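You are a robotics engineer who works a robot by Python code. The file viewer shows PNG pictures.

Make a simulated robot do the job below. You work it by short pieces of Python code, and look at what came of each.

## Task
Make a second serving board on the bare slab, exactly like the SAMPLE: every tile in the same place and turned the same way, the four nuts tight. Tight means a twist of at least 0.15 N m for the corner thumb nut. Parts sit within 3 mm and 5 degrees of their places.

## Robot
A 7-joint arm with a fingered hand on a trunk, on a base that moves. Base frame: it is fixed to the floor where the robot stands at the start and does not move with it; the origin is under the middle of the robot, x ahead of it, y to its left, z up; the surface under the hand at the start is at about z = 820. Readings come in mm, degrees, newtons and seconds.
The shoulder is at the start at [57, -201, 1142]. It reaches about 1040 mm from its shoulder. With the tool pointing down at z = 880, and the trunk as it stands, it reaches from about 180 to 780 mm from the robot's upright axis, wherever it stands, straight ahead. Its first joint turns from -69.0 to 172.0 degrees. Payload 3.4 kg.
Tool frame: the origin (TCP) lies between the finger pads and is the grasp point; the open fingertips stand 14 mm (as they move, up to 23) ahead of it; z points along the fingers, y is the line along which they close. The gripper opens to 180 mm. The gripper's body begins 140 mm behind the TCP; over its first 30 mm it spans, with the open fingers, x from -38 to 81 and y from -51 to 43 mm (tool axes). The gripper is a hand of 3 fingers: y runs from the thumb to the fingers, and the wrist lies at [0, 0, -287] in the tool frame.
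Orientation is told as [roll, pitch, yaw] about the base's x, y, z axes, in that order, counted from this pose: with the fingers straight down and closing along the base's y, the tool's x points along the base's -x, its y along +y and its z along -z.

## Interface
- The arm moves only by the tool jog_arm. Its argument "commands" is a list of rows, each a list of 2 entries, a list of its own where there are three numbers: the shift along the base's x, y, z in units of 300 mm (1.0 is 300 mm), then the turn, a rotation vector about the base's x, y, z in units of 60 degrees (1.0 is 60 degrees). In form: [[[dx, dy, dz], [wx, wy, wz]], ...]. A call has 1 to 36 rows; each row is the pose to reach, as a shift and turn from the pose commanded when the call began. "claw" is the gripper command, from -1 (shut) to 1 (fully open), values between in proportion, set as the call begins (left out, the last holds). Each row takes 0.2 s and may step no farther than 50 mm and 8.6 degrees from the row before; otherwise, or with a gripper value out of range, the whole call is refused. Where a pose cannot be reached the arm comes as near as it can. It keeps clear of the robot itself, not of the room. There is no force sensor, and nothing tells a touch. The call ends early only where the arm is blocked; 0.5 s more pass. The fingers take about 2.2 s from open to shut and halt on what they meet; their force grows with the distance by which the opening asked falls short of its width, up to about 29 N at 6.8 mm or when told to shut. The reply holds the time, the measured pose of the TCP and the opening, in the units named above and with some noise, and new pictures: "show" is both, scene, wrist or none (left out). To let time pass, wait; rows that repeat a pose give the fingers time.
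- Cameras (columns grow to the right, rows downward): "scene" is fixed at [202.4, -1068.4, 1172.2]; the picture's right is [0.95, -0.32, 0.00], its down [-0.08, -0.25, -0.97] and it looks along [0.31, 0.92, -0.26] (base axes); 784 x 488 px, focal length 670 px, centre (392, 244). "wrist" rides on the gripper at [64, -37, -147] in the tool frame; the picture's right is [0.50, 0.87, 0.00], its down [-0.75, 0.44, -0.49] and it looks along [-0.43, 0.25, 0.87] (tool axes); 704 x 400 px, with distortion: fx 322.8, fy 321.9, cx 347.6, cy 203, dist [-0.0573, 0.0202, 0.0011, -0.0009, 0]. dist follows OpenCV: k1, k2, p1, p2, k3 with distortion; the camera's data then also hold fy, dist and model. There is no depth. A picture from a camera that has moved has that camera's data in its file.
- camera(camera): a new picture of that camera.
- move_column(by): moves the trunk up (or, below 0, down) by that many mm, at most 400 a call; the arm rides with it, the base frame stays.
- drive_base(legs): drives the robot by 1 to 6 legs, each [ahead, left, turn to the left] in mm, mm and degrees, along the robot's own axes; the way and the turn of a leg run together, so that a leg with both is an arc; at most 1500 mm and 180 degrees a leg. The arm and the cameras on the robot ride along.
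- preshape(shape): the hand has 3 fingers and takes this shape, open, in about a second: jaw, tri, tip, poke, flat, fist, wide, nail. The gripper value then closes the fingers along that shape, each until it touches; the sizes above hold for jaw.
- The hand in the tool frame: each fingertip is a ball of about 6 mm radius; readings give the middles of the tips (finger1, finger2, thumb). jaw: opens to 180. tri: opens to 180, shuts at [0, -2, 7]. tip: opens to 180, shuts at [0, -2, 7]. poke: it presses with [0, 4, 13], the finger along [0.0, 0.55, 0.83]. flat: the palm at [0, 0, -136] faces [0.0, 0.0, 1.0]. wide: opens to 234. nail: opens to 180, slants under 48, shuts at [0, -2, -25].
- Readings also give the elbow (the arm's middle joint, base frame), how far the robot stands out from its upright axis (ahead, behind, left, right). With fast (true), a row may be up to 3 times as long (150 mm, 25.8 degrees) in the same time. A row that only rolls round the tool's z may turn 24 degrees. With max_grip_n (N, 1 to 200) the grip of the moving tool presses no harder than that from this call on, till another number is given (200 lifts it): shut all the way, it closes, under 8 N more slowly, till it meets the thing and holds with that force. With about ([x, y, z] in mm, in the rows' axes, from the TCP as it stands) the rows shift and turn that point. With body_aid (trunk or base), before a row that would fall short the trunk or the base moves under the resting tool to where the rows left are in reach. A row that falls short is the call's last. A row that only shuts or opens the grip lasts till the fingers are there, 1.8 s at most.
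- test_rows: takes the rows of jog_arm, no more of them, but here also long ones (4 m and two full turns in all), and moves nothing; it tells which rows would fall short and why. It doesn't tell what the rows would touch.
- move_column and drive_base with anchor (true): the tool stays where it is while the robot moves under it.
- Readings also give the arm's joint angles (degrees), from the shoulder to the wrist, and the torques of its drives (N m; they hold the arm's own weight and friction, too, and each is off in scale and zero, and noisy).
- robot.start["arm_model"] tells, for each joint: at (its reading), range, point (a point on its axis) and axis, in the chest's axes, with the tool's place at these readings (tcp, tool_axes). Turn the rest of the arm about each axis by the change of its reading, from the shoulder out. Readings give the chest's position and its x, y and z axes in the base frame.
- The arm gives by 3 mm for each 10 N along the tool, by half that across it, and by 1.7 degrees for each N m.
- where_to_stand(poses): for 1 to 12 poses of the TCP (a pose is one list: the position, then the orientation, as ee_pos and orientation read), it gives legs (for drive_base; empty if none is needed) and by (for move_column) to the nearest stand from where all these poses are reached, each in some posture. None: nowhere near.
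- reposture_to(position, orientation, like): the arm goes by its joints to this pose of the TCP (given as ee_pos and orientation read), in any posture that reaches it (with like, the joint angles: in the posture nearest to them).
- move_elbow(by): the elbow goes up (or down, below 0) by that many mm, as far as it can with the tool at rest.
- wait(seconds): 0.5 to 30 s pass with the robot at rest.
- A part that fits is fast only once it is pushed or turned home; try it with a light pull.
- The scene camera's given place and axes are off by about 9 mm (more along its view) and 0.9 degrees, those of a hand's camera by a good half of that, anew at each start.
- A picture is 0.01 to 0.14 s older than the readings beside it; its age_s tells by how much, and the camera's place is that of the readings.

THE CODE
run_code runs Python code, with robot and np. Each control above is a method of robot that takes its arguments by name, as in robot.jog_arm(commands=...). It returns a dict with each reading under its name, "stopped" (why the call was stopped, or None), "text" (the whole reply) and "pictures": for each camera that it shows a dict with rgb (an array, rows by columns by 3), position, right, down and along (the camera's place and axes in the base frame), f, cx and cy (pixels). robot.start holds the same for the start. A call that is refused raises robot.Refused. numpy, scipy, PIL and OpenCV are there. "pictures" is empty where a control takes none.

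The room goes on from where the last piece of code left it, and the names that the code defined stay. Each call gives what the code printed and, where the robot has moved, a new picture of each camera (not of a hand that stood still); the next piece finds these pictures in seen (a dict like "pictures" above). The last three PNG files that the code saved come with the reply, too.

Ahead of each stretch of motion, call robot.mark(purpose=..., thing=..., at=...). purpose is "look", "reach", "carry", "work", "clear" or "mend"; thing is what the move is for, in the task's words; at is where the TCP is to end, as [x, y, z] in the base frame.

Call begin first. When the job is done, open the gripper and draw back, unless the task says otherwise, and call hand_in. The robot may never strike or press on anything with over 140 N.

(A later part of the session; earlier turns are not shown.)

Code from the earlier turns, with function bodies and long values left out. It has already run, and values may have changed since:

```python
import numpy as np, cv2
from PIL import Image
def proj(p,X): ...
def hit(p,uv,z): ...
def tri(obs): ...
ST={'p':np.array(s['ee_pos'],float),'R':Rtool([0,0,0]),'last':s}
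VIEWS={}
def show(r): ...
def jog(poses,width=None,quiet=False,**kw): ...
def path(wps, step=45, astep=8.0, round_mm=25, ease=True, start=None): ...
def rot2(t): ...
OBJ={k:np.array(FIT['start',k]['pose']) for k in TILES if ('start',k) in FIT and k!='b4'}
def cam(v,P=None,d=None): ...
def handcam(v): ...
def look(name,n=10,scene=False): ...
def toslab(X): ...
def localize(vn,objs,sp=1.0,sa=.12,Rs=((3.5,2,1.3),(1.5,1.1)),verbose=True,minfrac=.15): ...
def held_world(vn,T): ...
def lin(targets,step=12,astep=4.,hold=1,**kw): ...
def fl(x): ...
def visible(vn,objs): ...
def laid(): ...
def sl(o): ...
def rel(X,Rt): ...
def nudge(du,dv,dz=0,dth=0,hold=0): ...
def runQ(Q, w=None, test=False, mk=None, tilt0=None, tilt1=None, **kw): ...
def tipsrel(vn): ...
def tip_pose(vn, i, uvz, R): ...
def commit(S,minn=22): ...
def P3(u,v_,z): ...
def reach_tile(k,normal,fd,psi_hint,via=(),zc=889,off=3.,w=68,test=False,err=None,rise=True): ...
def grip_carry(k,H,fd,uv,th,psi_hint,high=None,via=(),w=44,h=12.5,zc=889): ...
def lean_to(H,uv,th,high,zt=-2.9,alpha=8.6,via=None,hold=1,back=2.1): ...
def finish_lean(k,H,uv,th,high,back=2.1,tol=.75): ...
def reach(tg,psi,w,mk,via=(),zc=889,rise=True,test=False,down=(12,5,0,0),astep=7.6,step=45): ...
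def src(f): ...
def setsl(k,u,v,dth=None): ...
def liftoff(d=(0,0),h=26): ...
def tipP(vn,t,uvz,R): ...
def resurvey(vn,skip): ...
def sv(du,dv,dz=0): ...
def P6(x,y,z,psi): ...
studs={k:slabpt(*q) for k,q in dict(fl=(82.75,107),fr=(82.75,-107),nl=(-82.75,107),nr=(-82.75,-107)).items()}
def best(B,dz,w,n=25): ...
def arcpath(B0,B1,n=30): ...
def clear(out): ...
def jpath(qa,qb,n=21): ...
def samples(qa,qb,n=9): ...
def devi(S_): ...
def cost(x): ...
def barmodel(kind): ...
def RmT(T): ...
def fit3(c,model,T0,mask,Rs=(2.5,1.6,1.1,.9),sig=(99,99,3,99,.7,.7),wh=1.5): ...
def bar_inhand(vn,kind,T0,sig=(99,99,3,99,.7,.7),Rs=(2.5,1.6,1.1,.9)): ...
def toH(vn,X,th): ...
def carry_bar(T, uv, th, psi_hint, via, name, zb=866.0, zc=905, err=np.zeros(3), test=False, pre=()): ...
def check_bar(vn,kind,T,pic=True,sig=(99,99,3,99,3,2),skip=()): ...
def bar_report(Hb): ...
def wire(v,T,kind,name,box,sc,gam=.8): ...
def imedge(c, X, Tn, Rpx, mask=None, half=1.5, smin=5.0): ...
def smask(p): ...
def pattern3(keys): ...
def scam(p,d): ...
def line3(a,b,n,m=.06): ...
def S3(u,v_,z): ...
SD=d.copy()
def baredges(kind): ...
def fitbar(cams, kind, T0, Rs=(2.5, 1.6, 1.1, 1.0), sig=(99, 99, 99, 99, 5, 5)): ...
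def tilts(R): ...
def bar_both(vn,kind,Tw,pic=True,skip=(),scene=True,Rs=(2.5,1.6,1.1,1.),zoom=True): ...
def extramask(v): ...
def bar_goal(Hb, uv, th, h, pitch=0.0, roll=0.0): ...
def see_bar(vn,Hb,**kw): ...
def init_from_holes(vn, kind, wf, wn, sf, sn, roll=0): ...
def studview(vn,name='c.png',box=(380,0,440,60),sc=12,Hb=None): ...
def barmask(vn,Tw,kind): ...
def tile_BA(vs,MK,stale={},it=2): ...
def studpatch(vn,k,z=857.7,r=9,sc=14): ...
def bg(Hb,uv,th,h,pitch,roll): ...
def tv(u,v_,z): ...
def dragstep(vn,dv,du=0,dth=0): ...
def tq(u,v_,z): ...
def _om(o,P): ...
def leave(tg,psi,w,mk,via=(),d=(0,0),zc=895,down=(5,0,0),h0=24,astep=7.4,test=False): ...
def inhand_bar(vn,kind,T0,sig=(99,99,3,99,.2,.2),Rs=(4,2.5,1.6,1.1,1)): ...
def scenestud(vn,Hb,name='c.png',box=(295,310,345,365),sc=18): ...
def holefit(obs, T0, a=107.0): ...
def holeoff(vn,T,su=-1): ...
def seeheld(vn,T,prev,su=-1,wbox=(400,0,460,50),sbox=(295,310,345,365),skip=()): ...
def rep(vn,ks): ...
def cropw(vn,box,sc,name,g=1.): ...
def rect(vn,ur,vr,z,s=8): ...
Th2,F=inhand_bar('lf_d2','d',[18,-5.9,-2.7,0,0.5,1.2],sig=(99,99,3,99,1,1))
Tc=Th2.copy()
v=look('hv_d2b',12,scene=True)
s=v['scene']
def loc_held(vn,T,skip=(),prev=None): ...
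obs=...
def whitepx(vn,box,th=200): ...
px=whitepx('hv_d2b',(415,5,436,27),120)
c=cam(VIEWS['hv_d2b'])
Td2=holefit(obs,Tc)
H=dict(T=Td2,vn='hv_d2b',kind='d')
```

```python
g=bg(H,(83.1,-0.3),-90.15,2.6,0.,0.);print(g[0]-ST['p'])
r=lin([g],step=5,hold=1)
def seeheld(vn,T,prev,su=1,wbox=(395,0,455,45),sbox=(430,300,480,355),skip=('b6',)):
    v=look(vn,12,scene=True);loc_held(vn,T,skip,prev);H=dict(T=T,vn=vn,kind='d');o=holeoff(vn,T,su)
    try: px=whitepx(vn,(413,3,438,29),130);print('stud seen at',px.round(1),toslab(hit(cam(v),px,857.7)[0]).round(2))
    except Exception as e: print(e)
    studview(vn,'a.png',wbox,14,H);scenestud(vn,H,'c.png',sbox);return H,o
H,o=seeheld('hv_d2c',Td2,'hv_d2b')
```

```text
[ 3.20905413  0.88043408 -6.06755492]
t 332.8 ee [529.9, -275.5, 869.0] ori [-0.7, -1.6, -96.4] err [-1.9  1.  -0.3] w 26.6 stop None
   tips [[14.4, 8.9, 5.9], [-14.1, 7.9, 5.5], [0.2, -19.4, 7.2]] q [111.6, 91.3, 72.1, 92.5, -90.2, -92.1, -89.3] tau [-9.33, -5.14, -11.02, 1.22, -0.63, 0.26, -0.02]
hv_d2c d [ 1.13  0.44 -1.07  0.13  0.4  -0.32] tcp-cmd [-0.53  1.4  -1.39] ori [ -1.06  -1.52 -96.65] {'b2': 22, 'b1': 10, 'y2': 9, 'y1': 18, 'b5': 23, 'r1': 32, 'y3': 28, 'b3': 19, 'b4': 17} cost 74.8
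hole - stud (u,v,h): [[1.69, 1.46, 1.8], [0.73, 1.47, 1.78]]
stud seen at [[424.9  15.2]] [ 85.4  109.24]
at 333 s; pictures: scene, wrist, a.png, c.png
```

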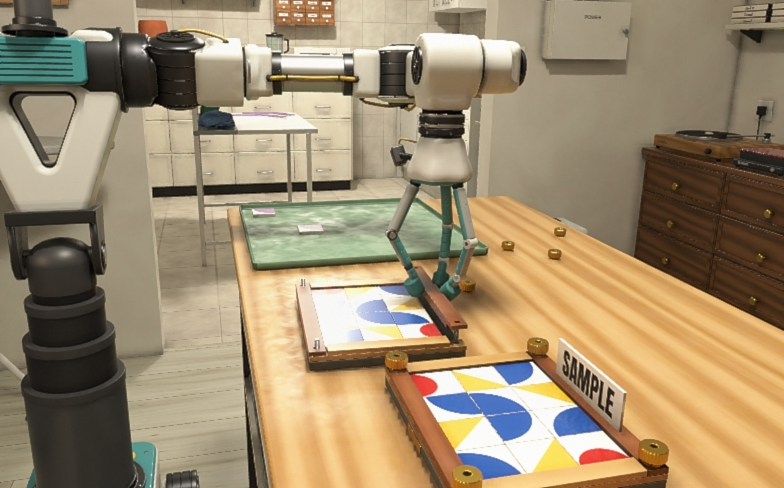

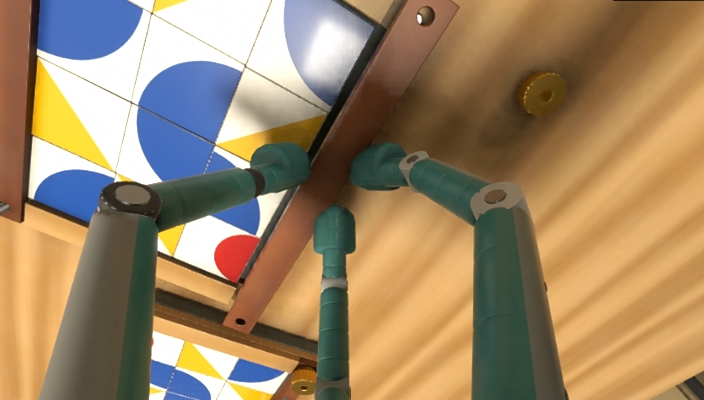

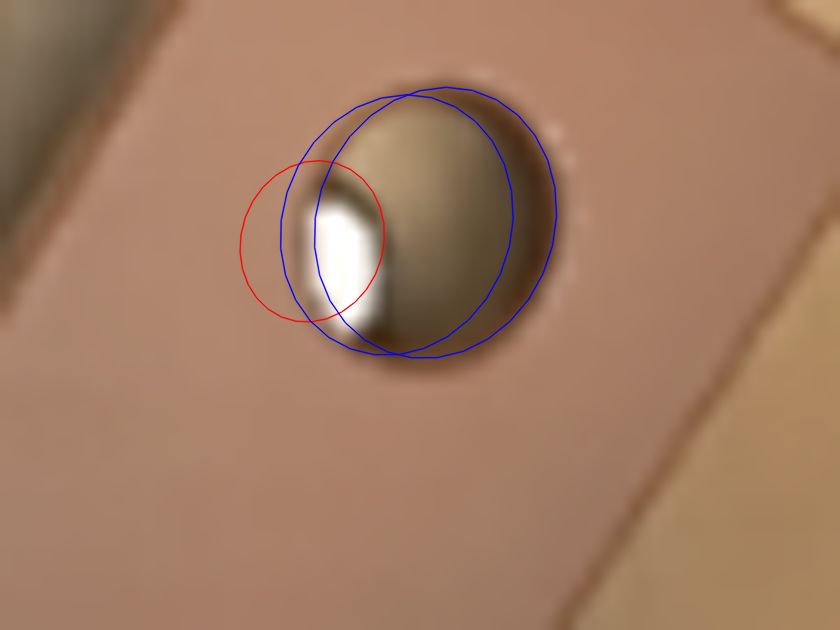

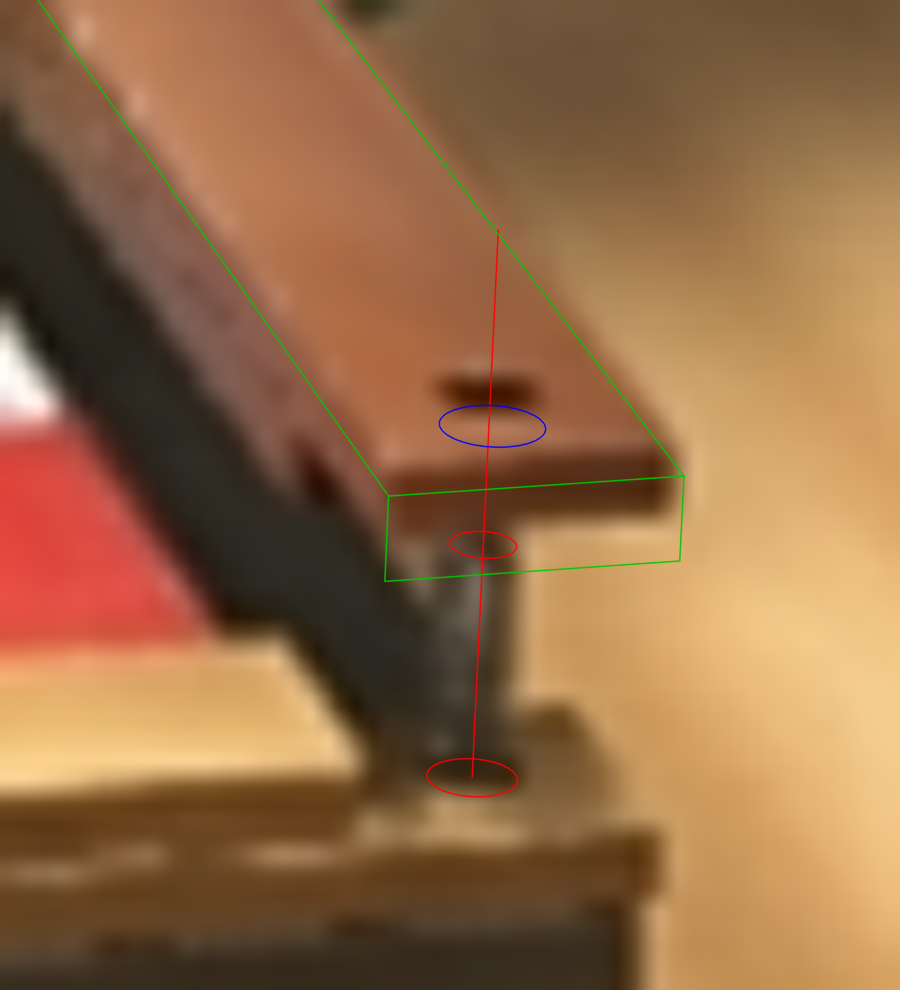

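```python
r=nudge(-.8,-2.0,-.2,hold=1)
H,o=seeheld('hv_d2d',Td2,'hv_d2c')
```

```text
t 333.5 ee [529.2, -278.4, 870.2] ori [-0.7, -1.7, -96.3] err [-1.6 -0.   1.1] w 26.6 stop None
   tips [[14.4, 8.9, 5.9], [-14.1, 7.9, 5.5], [0.2, -19.4, 7.2]] q [111.5, 91.7, 72.1, 92.1, -90.1, -92.3, -89.4] tau [-9.95, -3.81, -11.59, 0.91, -0.58, 0.13, -0.09]
hv_d2d d [ 1.16  0.58 -2.02  0.21  0.33 -0.27] tcp-cmd [-0.39  0.56 -0.97] ori [ -1.05  -1.5  -96.62] {'b2': 22, 'b1': 11, 'y2': 11, 'y1': 19, 'b5': 22, 'r1': 32, 'y3': 28, 'b3': 18, 'b4': 20} cost 80.5
hole - stud (u,v,h): [[1.08, -1.35, 2.05], [0.22, -1.35, 1.95]]
stud seen at [[424.9  15.4]] [ 84.88 106.39]
at 334 s; pictures: scene, wrist, a.png, c.png
```

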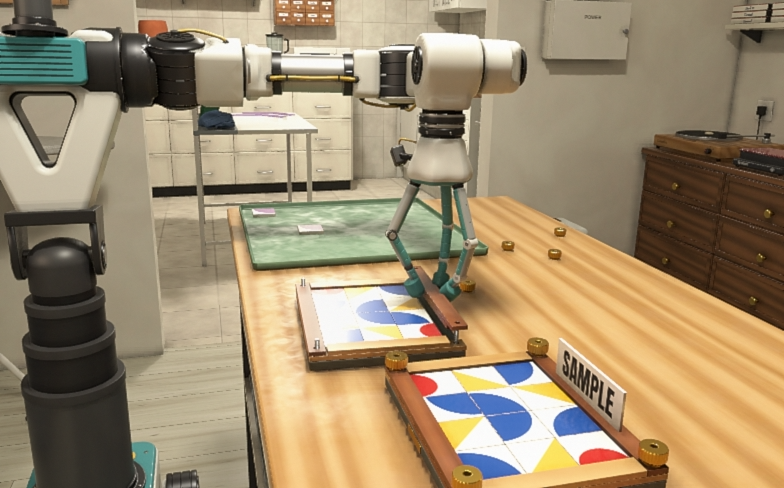

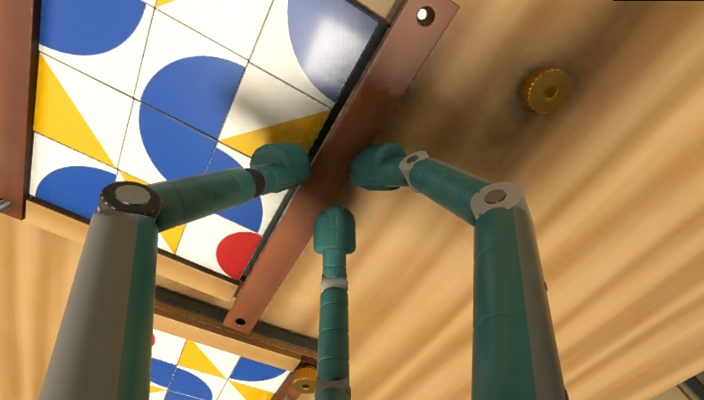

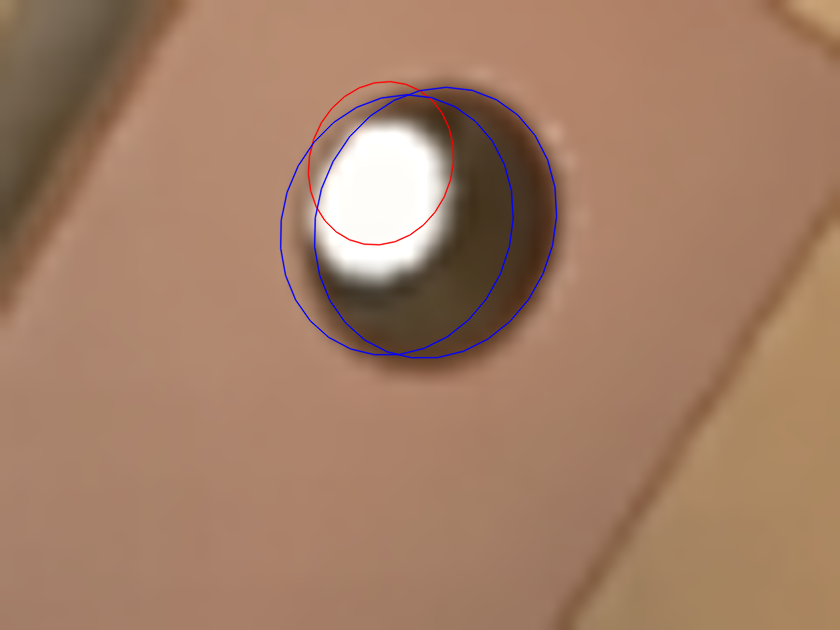

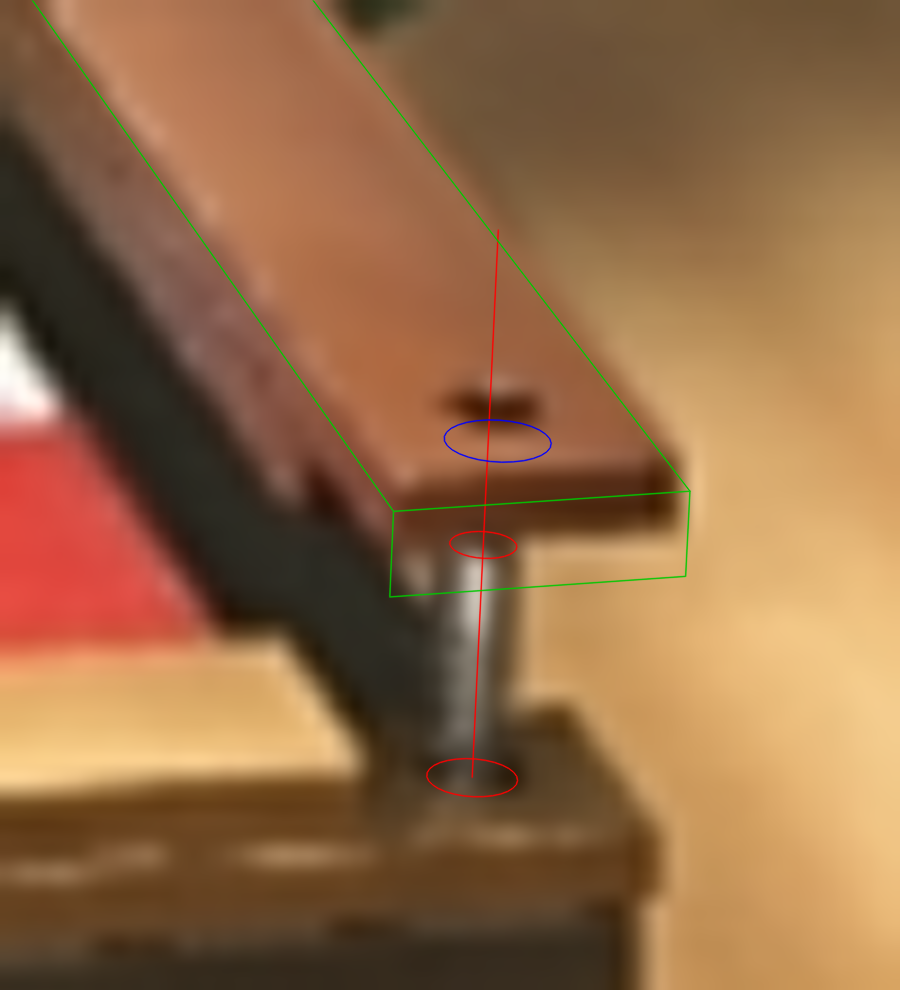

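```python
p=ST['p'].copy();R=ST['R']
r=jog([(p+sv(-.1,.1,-2),R),(p+sv(-.1,.2,-4.5),R),(p+sv(-.1,.2,-7),R),(p+sv(-.1,.2,-8.5),R),(p+sv(-.1,.2,-8.5),R)])
H,o=seeheld('hv_d2e',Td2,'hv_d2d');tipsrel('hv_d2e')
```

```text
t 334.7 ee [529.1, -279.8, 861.1] ori [-0.8, -1.7, -96.4] err [-1.6 -1.6  0.5] w 26.6 stop None
   tips [[14.4, 8.9, 5.9], [-14.1, 7.9, 5.5], [0.2, -19.4, 7.2]] q [112.1, 91.7, 72.6, 92.2, -90.0, -91.1, -89.4] tau [-9.13, -4.86, -10.94, 1.12, -0.64, 0.46, -0.02]
hv_d2e d [ 1.09  1.42 -0.76  0.16  0.28 -0.23] tcp-cmd [-0.48  0.01 -0.13] ori [ -1.05  -1.52 -96.61] {'b2': 22, 'b1': 10, 'y1': 18, 'b5': 24, 'r1': 32, 'y3': 28, 'b3': 18, 'b4': 18} cost 75.1
hole - stud (u,v,h): [[0.95, -1.72, -5.65], [0.12, -1.72, -5.66]]
stud seen at [[424.8  15.6]] [ 83.46 105.14]
tip bottoms (u,v,z-zl) [[98.5, 30.6, 5.0], [97.5, 2.1, 6.2], [70.2, 16.4, 4.6]]
at 335 s; pictures: scene, wrist, a.png, c.png
```

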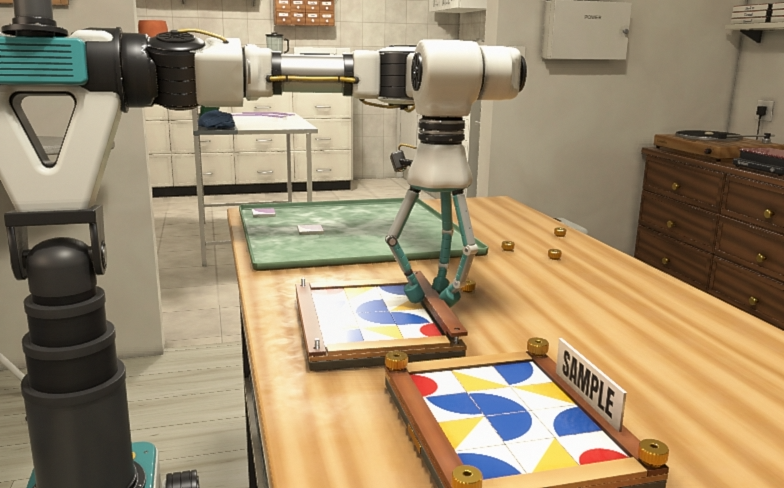

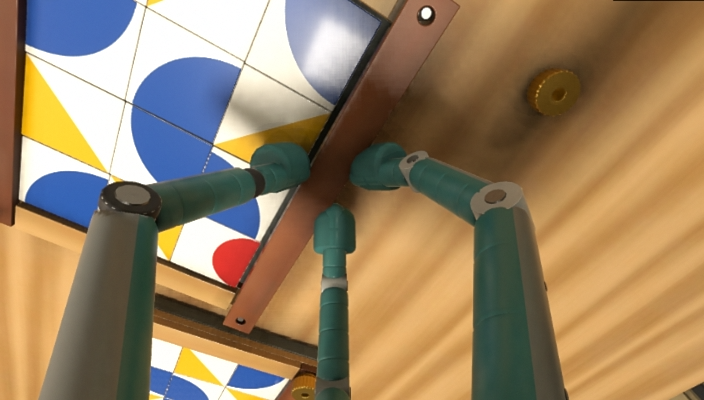

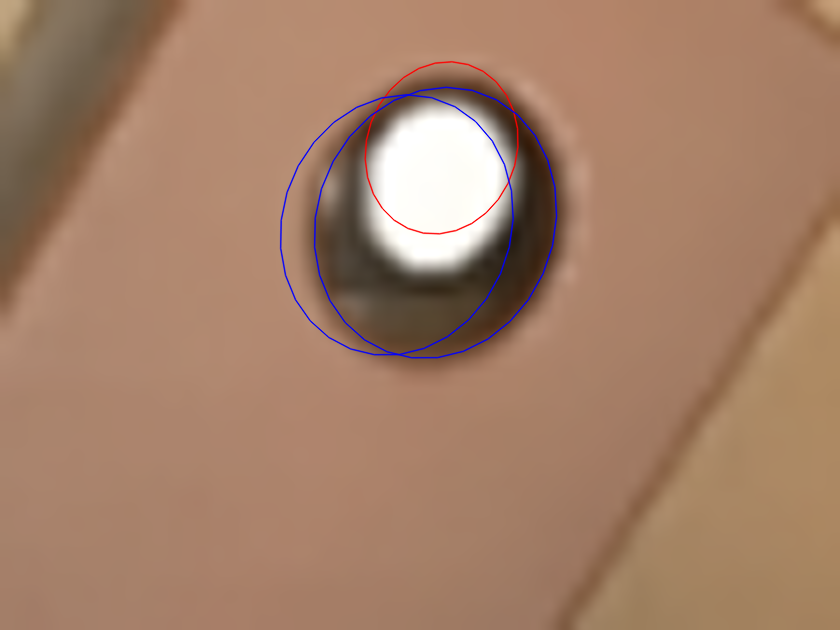

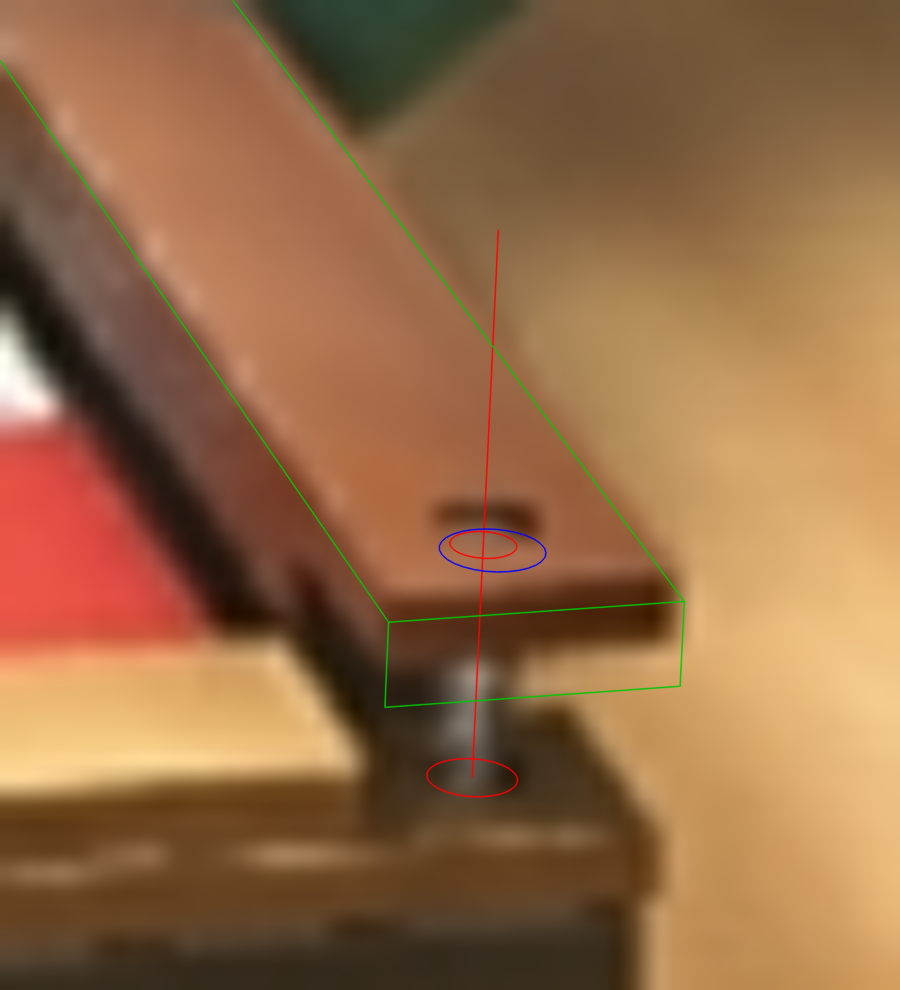

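```python
p=ST['p'].copy();R=ST['R']
r=jog([(p+sv(0,.3,-2),R),(p+sv(0,.6,-3.8),R),(p+sv(0,.6,-3.8),R)],quiet=True);show(r)
robot.mark(purpose='clear',thing='dark frame bar',at=fl(ST['p']+[0,0,22]))
p=ST['p'].copy()
r=jog([(p,R),(p+[0,0,.6],R),(p+[0,0,6],R),(p+[0,0,14],R),(p+[0,0,22],R)],40,max_grip_n=200)
v=look('rel_d2',12,scene=True)
Image.fromarray(cv2.resize(v['rgb'].astype(np.uint8),None,fx=2,fy=2,interpolation=cv2.INTER_CUBIC)).save('a.png')
s=v['scene'];Image.fromarray(cv2.resize(s['rgb'][260:380,290:490].astype(np.uint8),None,fx=7,fy=7,interpolation=cv2.INTER_CUBIC)).save('b.png')
```

```text
t 335.5 ee [530.5, -277.3, 856.7] ori [-0.8, -1.6, -96.3] err [-0.3  0.3 -0.1] w 26.6 stop None
   tips [[14.4, 8.9, 5.9], [-14.1, 7.9, 5.5], [0.2, -19.4, 7.2]] q [112.4, 91.5, 72.9, 92.3, -90.0, -90.5, -89.4] tau [-9.21, -5.24, -10.99, 1.44, -0.51, 0.21, 0.02]
t 337.9 ee [531.1, -277.5, 877.8] ori [-0.8, -1.7, -96.3] err [ 0.3  0.1 -1. ] w 39.1 stop None
   tips [[22.5, 13.6, 6.8], [-22.2, 13.3, 7.0], [0.1, -26.2, 6.9]] q [110.8, 91.7, 71.5, 92.1, -90.1, -93.5, -89.3] tau [-10.12, -3.72, -11.0, 0.91, -0.7, 0.09, -0.01]
at 338 s; pictures: scene, wrist, a.png, b.png
```

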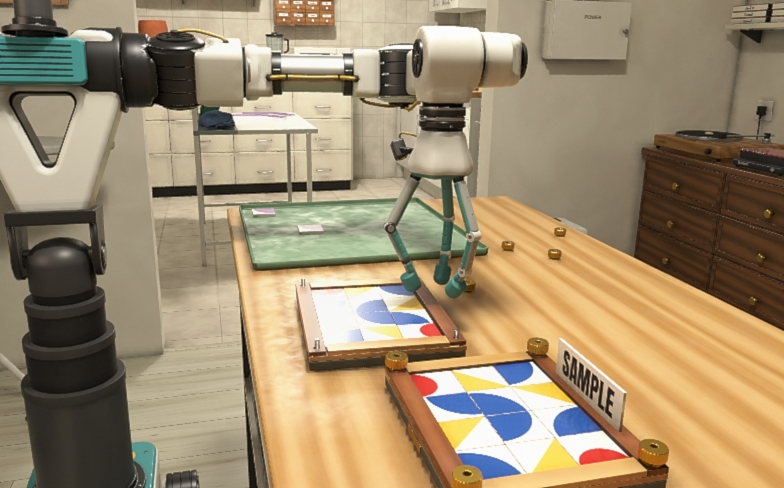

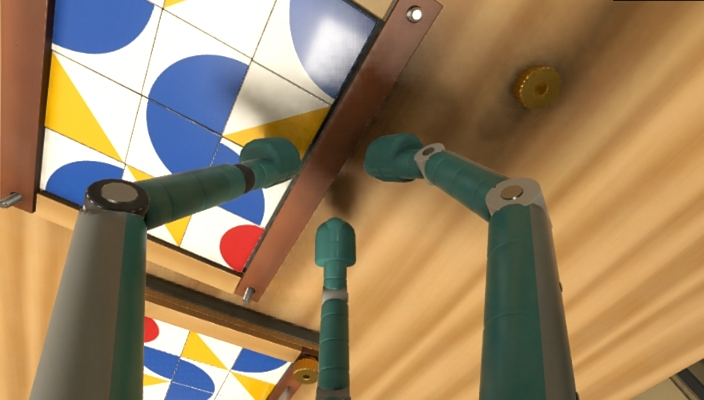

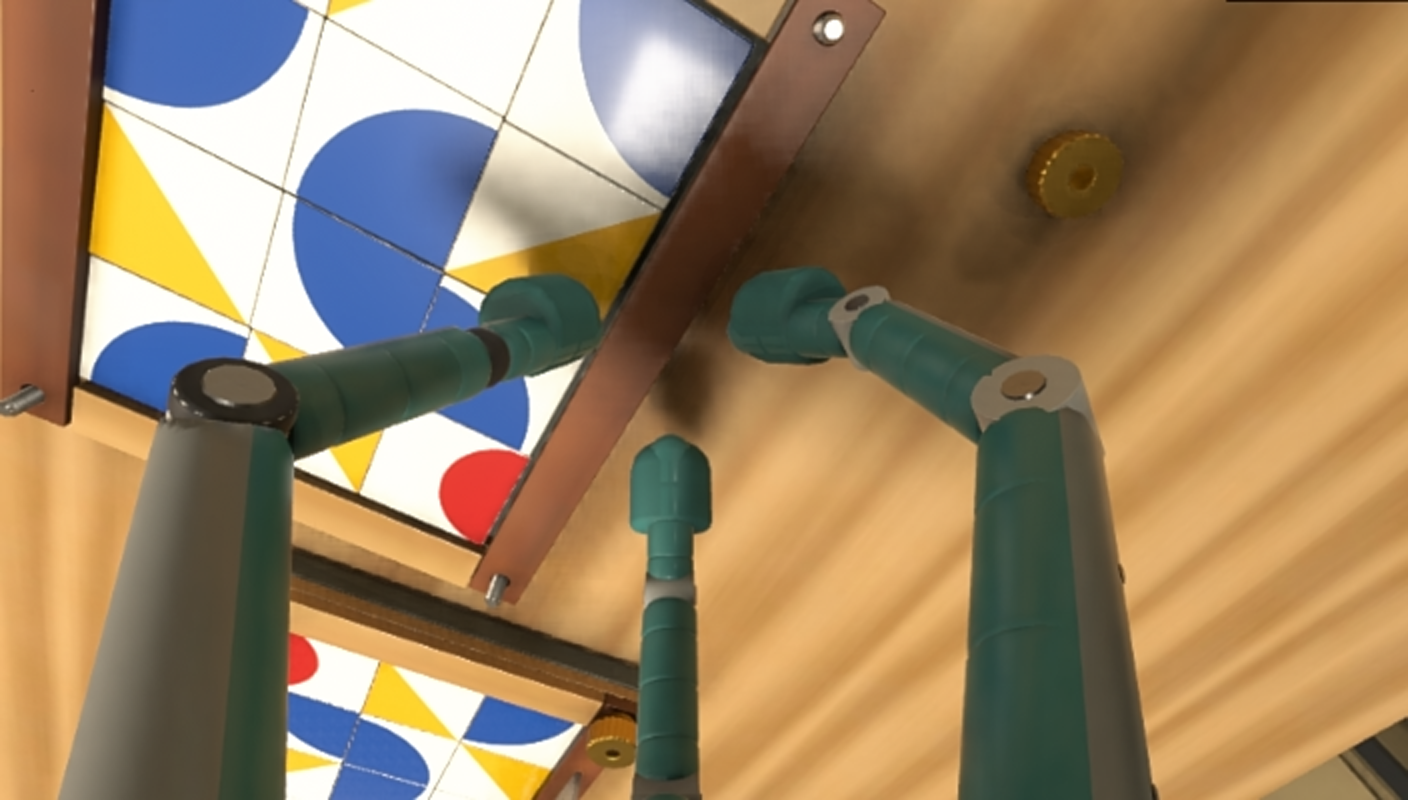

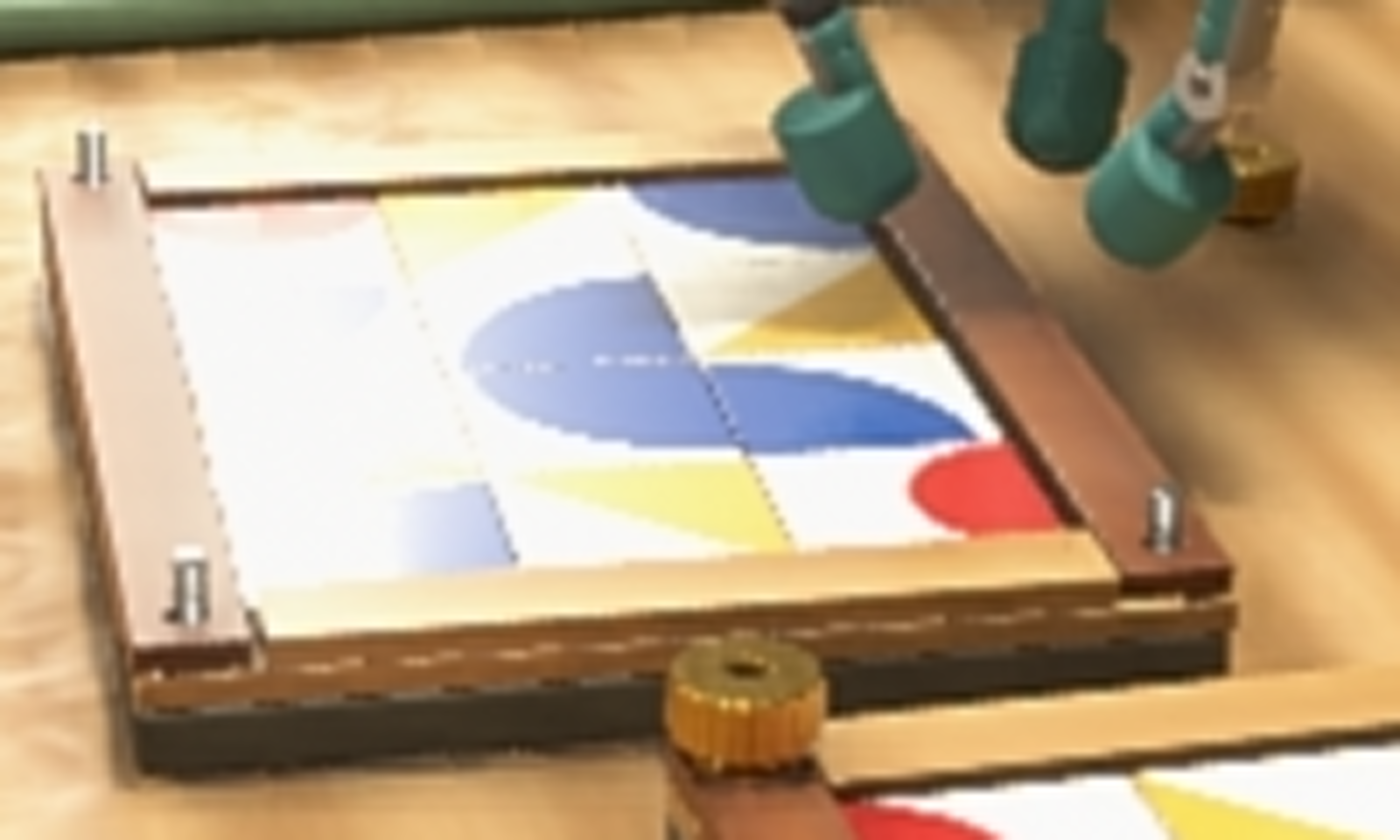

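```python
print({k:np.round(OBJ[k],2).tolist() for k in OBJ if k not in laid()})
def rects(pic,org,yaw,z,s=3,ur=(-105,105),vr=(-130,130)):
    c=scam(pic,SD);U,V=np.meshgrid(np.arange(ur[0],ur[1],1/s),np.arange(vr[1],vr[0],-1/s))
    P=np.c_[np.c_[U.ravel(),V.ravel()]@rot2(yaw).T+org,np.full(U.size,z)]
    uv=proj(c,P).astype(np.float32).reshape(U.shape+(2,));return cv2.remap(pic['rgb'].astype(np.float32),uv[...,0],uv[...,1],cv2.INTER_CUBIC).clip(0,255).astype(np.uint8)
pic=VIEWS['hv_d2']['scene'];sm=[k for k in OBJ if k.startswith('sam')];print(sm)
so=OBJ[sm[0]] if sm else np.array([491,-567,-5.])
A=rects(pic,so[:2],so[2],843);B=rects(pic,OBJ['slab'][:2],OBJ['slab'][2]+180,843)
Image.fromarray(np.hstack([A,B])).save('a.png')
```

```text
{'p1': [453.59, 199.6, -5.57], 'p2': [383.07, 363.23, -2.85], 'slab': [439.27, -284.15, -6.57], 'sample': [492.08, -568.63, -3.59], 'n1': [631.91, -198.72, 0.0], 'n2': [796.62, -14.85, 0.0], 'n3': [854.84, -85.16, 0.0], 'n4': [947.21, 48.29, 0.0], 'b2old': [479.6, 114.33, -66.07], 'b6old': [362.57, 51.68, -48.45], 'b2first': [441.27, -261.32, -96.05], 'l2': [885.31, 332.31, -24.73], 'd1': [671.0, 259.5, -92.4], 'd2': [711.87, 256.18, -92.67]}
['sample']
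at 338 s; pictures: a.png
```

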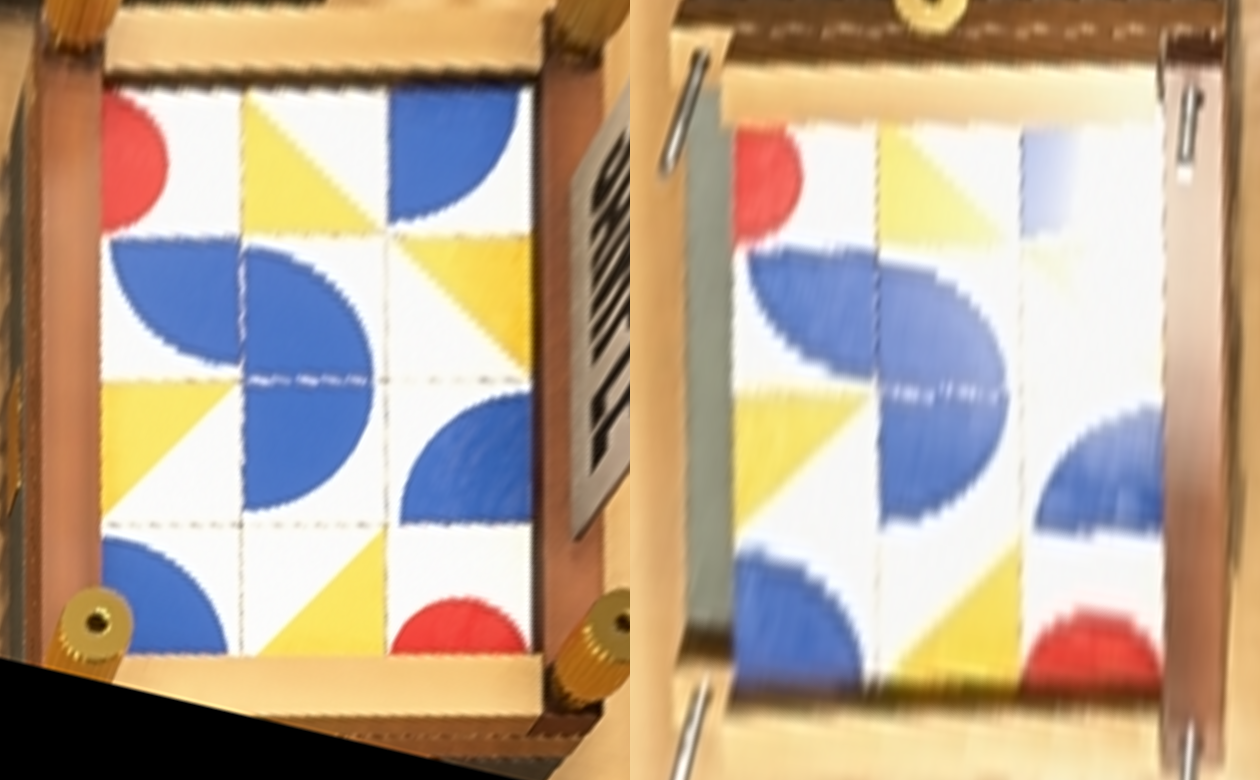

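```python
def loc2(vn,pts=(),skip=('b6',),sp=1.2,sa=.2,verbose=True):
    # localize on the laid tiles and, where given, on stud tips: pts = [(stud, pixel)]
    v=VIEWS[vn];v.setdefault('d',np.zeros(6));v.setdefault('mask0',v['mask'].copy());v['mask']=v['mask0']|extramask(v)
    for it in range(2): F=localize(vn,[k for k in visible(vn,laid()) if k not in skip],sp=sp,sa=sa,verbose=verbose and it==1)
    return F
F=loc2('rel_d2');rep('rel_d2',visible('rel_d2',laid()));c=cam(VIEWS['rel_d2'])
px=whitepx('rel_d2',(410,7,425,22),200);print(px,toslab(hit(c,px,857.7)[0]))
cropw('rel_d2',(505,55,575,120),12,'a.png',.7)
studview('rel_d2','b.png',(228,275,268,312),18)
studview('rel_d2','c.png',(0,180,40,217),18)
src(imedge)
```

```text
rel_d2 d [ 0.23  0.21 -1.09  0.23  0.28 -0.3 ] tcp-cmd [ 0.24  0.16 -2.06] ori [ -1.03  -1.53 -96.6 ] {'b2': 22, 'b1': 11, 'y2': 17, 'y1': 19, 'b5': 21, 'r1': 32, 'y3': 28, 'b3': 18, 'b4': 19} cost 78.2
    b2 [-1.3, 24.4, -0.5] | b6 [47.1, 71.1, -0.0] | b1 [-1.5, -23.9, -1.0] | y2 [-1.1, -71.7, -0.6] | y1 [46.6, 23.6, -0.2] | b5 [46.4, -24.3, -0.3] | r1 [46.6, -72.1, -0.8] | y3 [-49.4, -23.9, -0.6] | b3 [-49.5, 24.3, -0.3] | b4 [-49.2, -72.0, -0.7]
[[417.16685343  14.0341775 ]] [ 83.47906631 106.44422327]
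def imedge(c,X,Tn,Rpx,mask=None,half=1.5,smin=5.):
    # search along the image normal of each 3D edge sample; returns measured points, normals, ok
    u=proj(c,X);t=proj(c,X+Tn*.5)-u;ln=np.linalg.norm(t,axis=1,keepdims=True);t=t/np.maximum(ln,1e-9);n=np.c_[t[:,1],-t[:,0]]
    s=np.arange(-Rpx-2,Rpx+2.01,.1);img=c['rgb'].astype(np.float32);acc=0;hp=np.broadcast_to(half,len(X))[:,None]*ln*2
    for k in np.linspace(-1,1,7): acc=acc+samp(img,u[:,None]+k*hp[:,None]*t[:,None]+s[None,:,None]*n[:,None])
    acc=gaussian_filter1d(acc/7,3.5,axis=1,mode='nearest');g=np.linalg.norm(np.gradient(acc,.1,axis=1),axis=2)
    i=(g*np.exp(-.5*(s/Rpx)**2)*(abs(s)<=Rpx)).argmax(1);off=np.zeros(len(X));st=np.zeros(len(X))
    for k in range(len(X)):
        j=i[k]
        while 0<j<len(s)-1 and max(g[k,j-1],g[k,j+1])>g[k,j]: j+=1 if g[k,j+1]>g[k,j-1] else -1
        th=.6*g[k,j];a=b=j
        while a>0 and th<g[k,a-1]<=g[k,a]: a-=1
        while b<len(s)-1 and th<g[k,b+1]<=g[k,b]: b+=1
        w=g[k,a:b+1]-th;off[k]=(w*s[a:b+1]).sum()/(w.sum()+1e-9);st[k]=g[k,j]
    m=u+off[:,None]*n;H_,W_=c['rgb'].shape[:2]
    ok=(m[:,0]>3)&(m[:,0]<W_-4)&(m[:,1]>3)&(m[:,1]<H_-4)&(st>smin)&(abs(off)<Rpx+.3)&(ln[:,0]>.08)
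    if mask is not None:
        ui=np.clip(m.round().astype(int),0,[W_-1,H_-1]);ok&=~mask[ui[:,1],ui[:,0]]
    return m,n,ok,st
at 338 s; pictures: a.png, b.png, c.png
```

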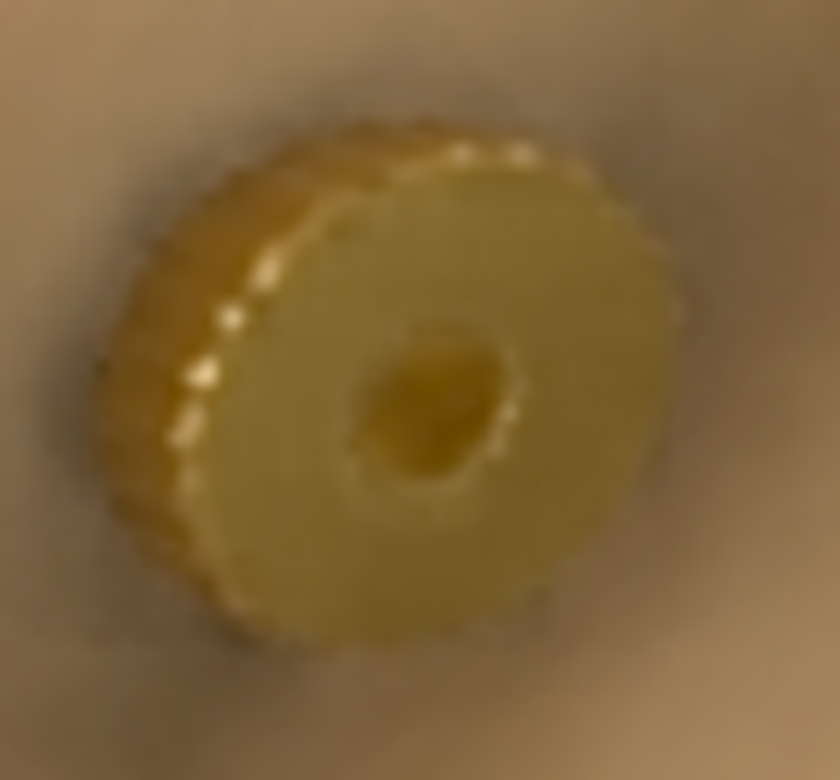

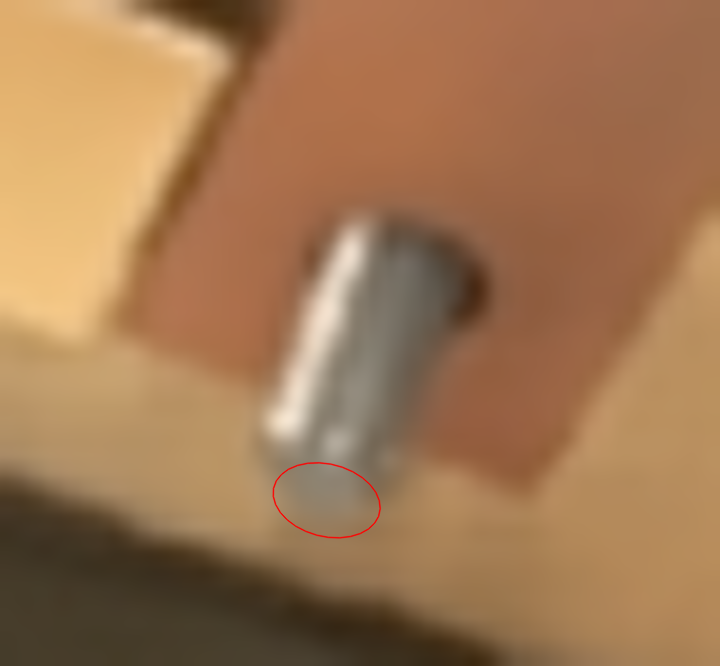

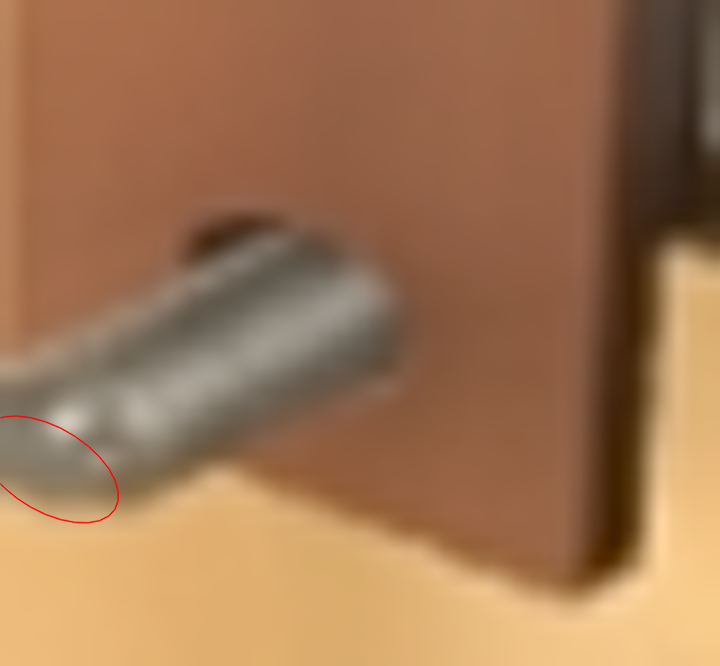

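```python
c=cam(VIEWS['rel_d2']);N1=hit(c,np.array([[540.5,88.25]]),835.2)[0];print(N1)
tg=np.r_[N1[:2]-[.2,.3],839.5];psi=-24.
p=ST['p'].copy();y=ST['yaw']
Q=path([(np.r_[p[:2]+(tg[:2]-p[:2])*.25,886],y+(psi-y)*.3),(np.r_[tg[:2],872],psi-6),(tg+[0,0,10],psi)],round_mm=18,astep=7.6)
Q=np.vstack([Q,np.r_[tg+[0,0,3],psi],np.r_[tg,psi],np.r_[tg,psi]]);print(Q.round(1))
r=runQ(Q,38,False,('reach','corner thumb nut',tg))
v=look('n1a',12,scene=True);cropw('n1a',(255,110,425,270),6,'a.png',.8)
s=v['scene'];Image.fromarray(cv2.resize(s['rgb'][255:310,435:505].astype(np.uint8),None,fx=14,fy=14,interpolation=cv2.INTER_CUBIC)).save('b.png')
```

```text
[ 619.80726833 -189.89359195  835.2       ]
[[ 534.5 -274.   880.   -92.6]
 [ 541.9 -266.7  882.4  -85.4]
 [ 549.7 -259.   884.2  -78.2]
 [ 558.8 -250.1  884.4  -71. ]
 [ 569.2 -239.8  882.6  -63.7]
 [ 580.  -229.2  880.3  -56.5]
 [ 590.8 -218.6  878.1  -49.3]
 [ 601.6 -207.9  875.8  -42.1]
 [ 612.1 -197.5  873.   -34.8]
 [ 619.5 -190.3  862.9  -27.6]
 [ 619.6 -190.2  849.5  -24. ]
 [ 619.6 -190.2  842.5  -24. ]
 [ 619.6 -190.2  839.5  -24. ]
 [ 619.6 -190.2  839.5  -24. ]]
t 341.2 ee [619.7, -188.3, 840.3] ori [-0.1, -0.1, -23.8] err [0.1 1.9 0.8] w 37.9 stop None
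   tips [[22.5, 13.6, 6.8], [-22.2, 13.3, 7.0], [-0.8, -24.8, 7.1]] q [114.2, 78.0, 77.8, 92.2, -92.7, -85.5, -148.7] tau [-4.65, -5.76, -10.65, 1.08, -0.71, 0.29, 0.03]
at 341 s; pictures: scene, wrist, a.png, b.png
```

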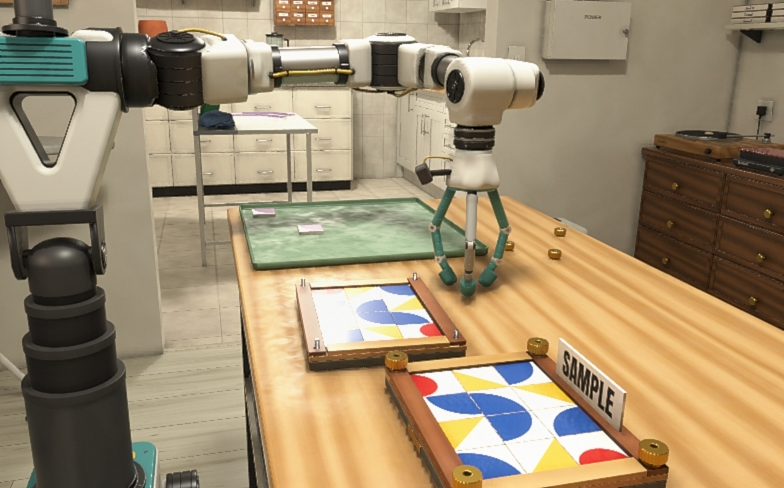

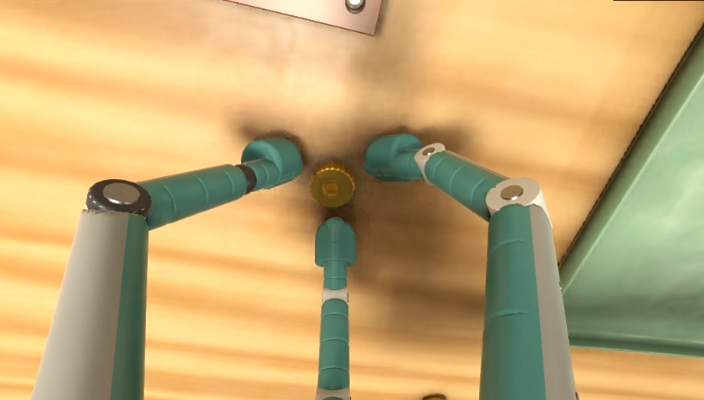

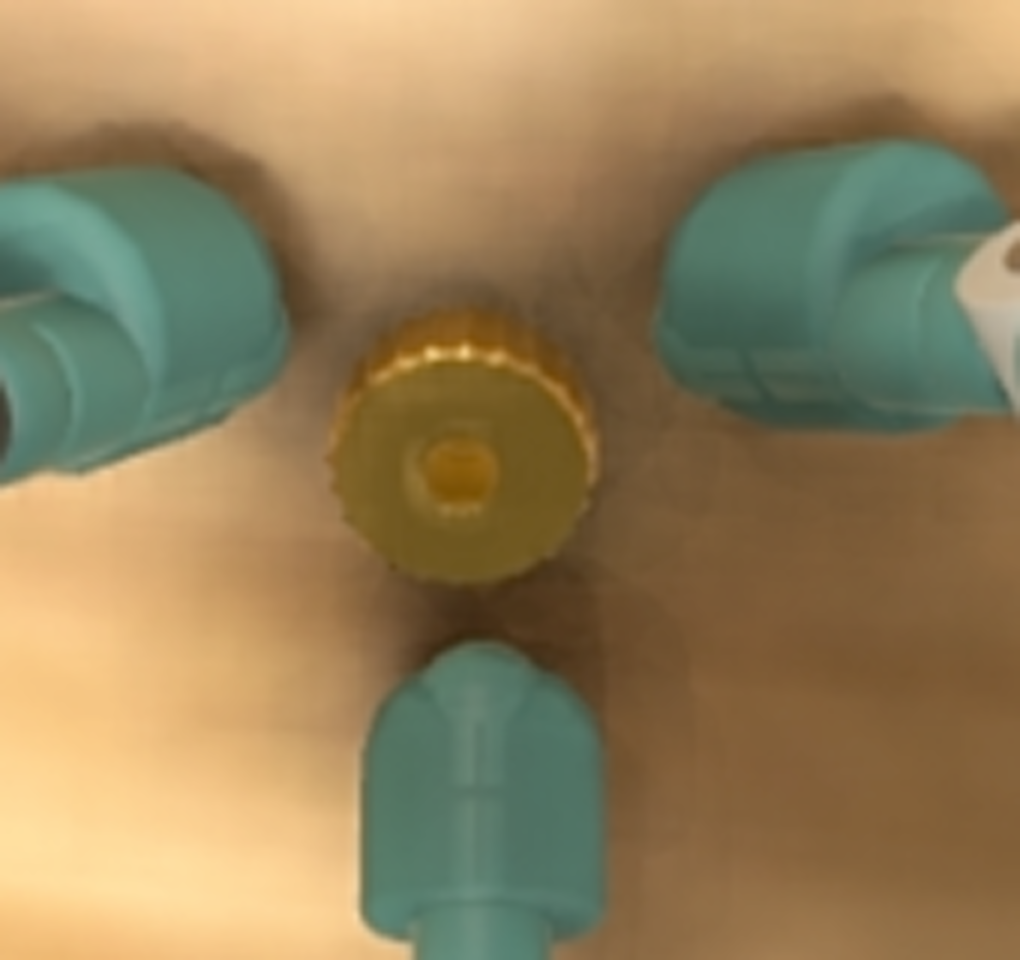

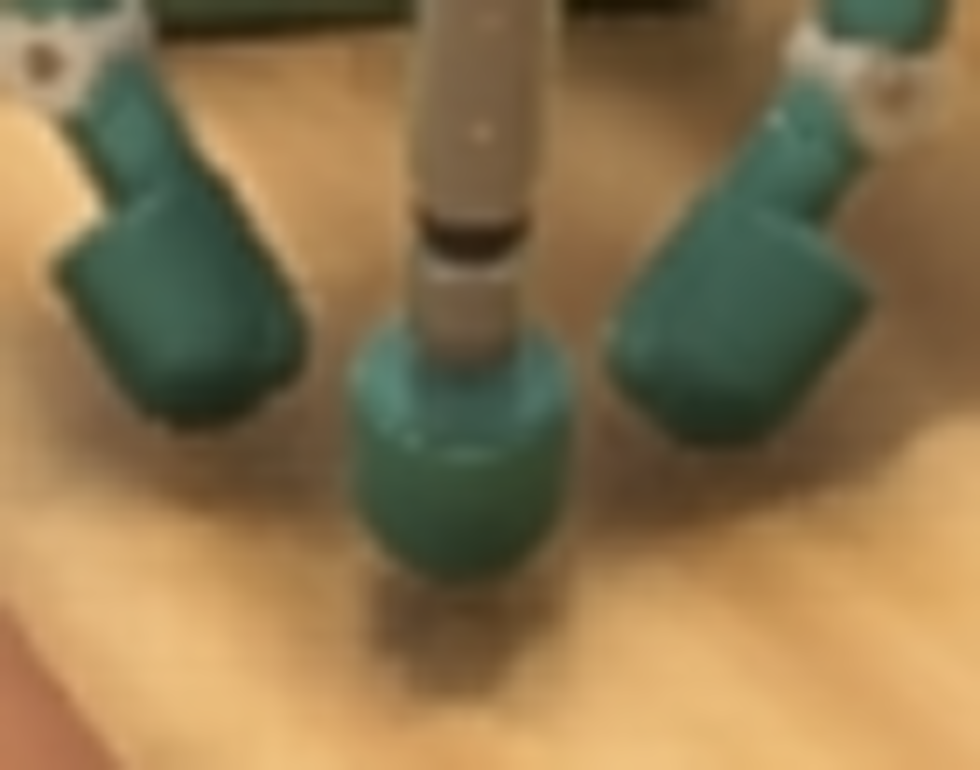

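```python
v=VIEWS['n1a'];v['d']=np.zeros(6);c=cam(v)
P,e=tri([(cam(VIEWS['rel_d2']),np.array([540.5,88.25])),(c,np.array([331.3,188.3]))]);print(P.round(2),e,c['tcp'].round(2))
hc=handcam(v)
for z in(-2,-4,-5,-6,-8):
    C=hit(hc,np.array([[331.3,188.3]]),z)[0];L=hit(hc,np.array([[255+328/6-.5,110+468/6-.5],[255+598/6-.5,110+468/6-.5]]),z);print(z,C.round(2),np.linalg.norm(L[0]-L[1]).round(2))
px=whitepx('n1a',(347,0,364,10),200);print(px);print(hit(c,np.array([[355.5,1.]]),857.7),studs['fl'])
```

```text
[ 624.69 -189.45  826.97] [array([0. , 0.1]), array([ 0.1, -0.1])] [ 619.56 -188.36  840.23]
-2 [-0.03 -1.34 -2.  ] 23.42
-4 [ 0.89 -0.91 -4.  ] 23.73
-5 [ 1.35 -0.7  -5.  ] 23.88
-6 [ 1.81 -0.48 -6.  ] 24.04
-8 [ 2.73 -0.06 -8.  ] 24.35
[[354.92635528   4.70941363]]
[[ 534.84995942 -187.39836387  857.7       ]] [ 533.71852703 -187.32208264]
at 341 s; pictures: none, as the robot has not moved
```

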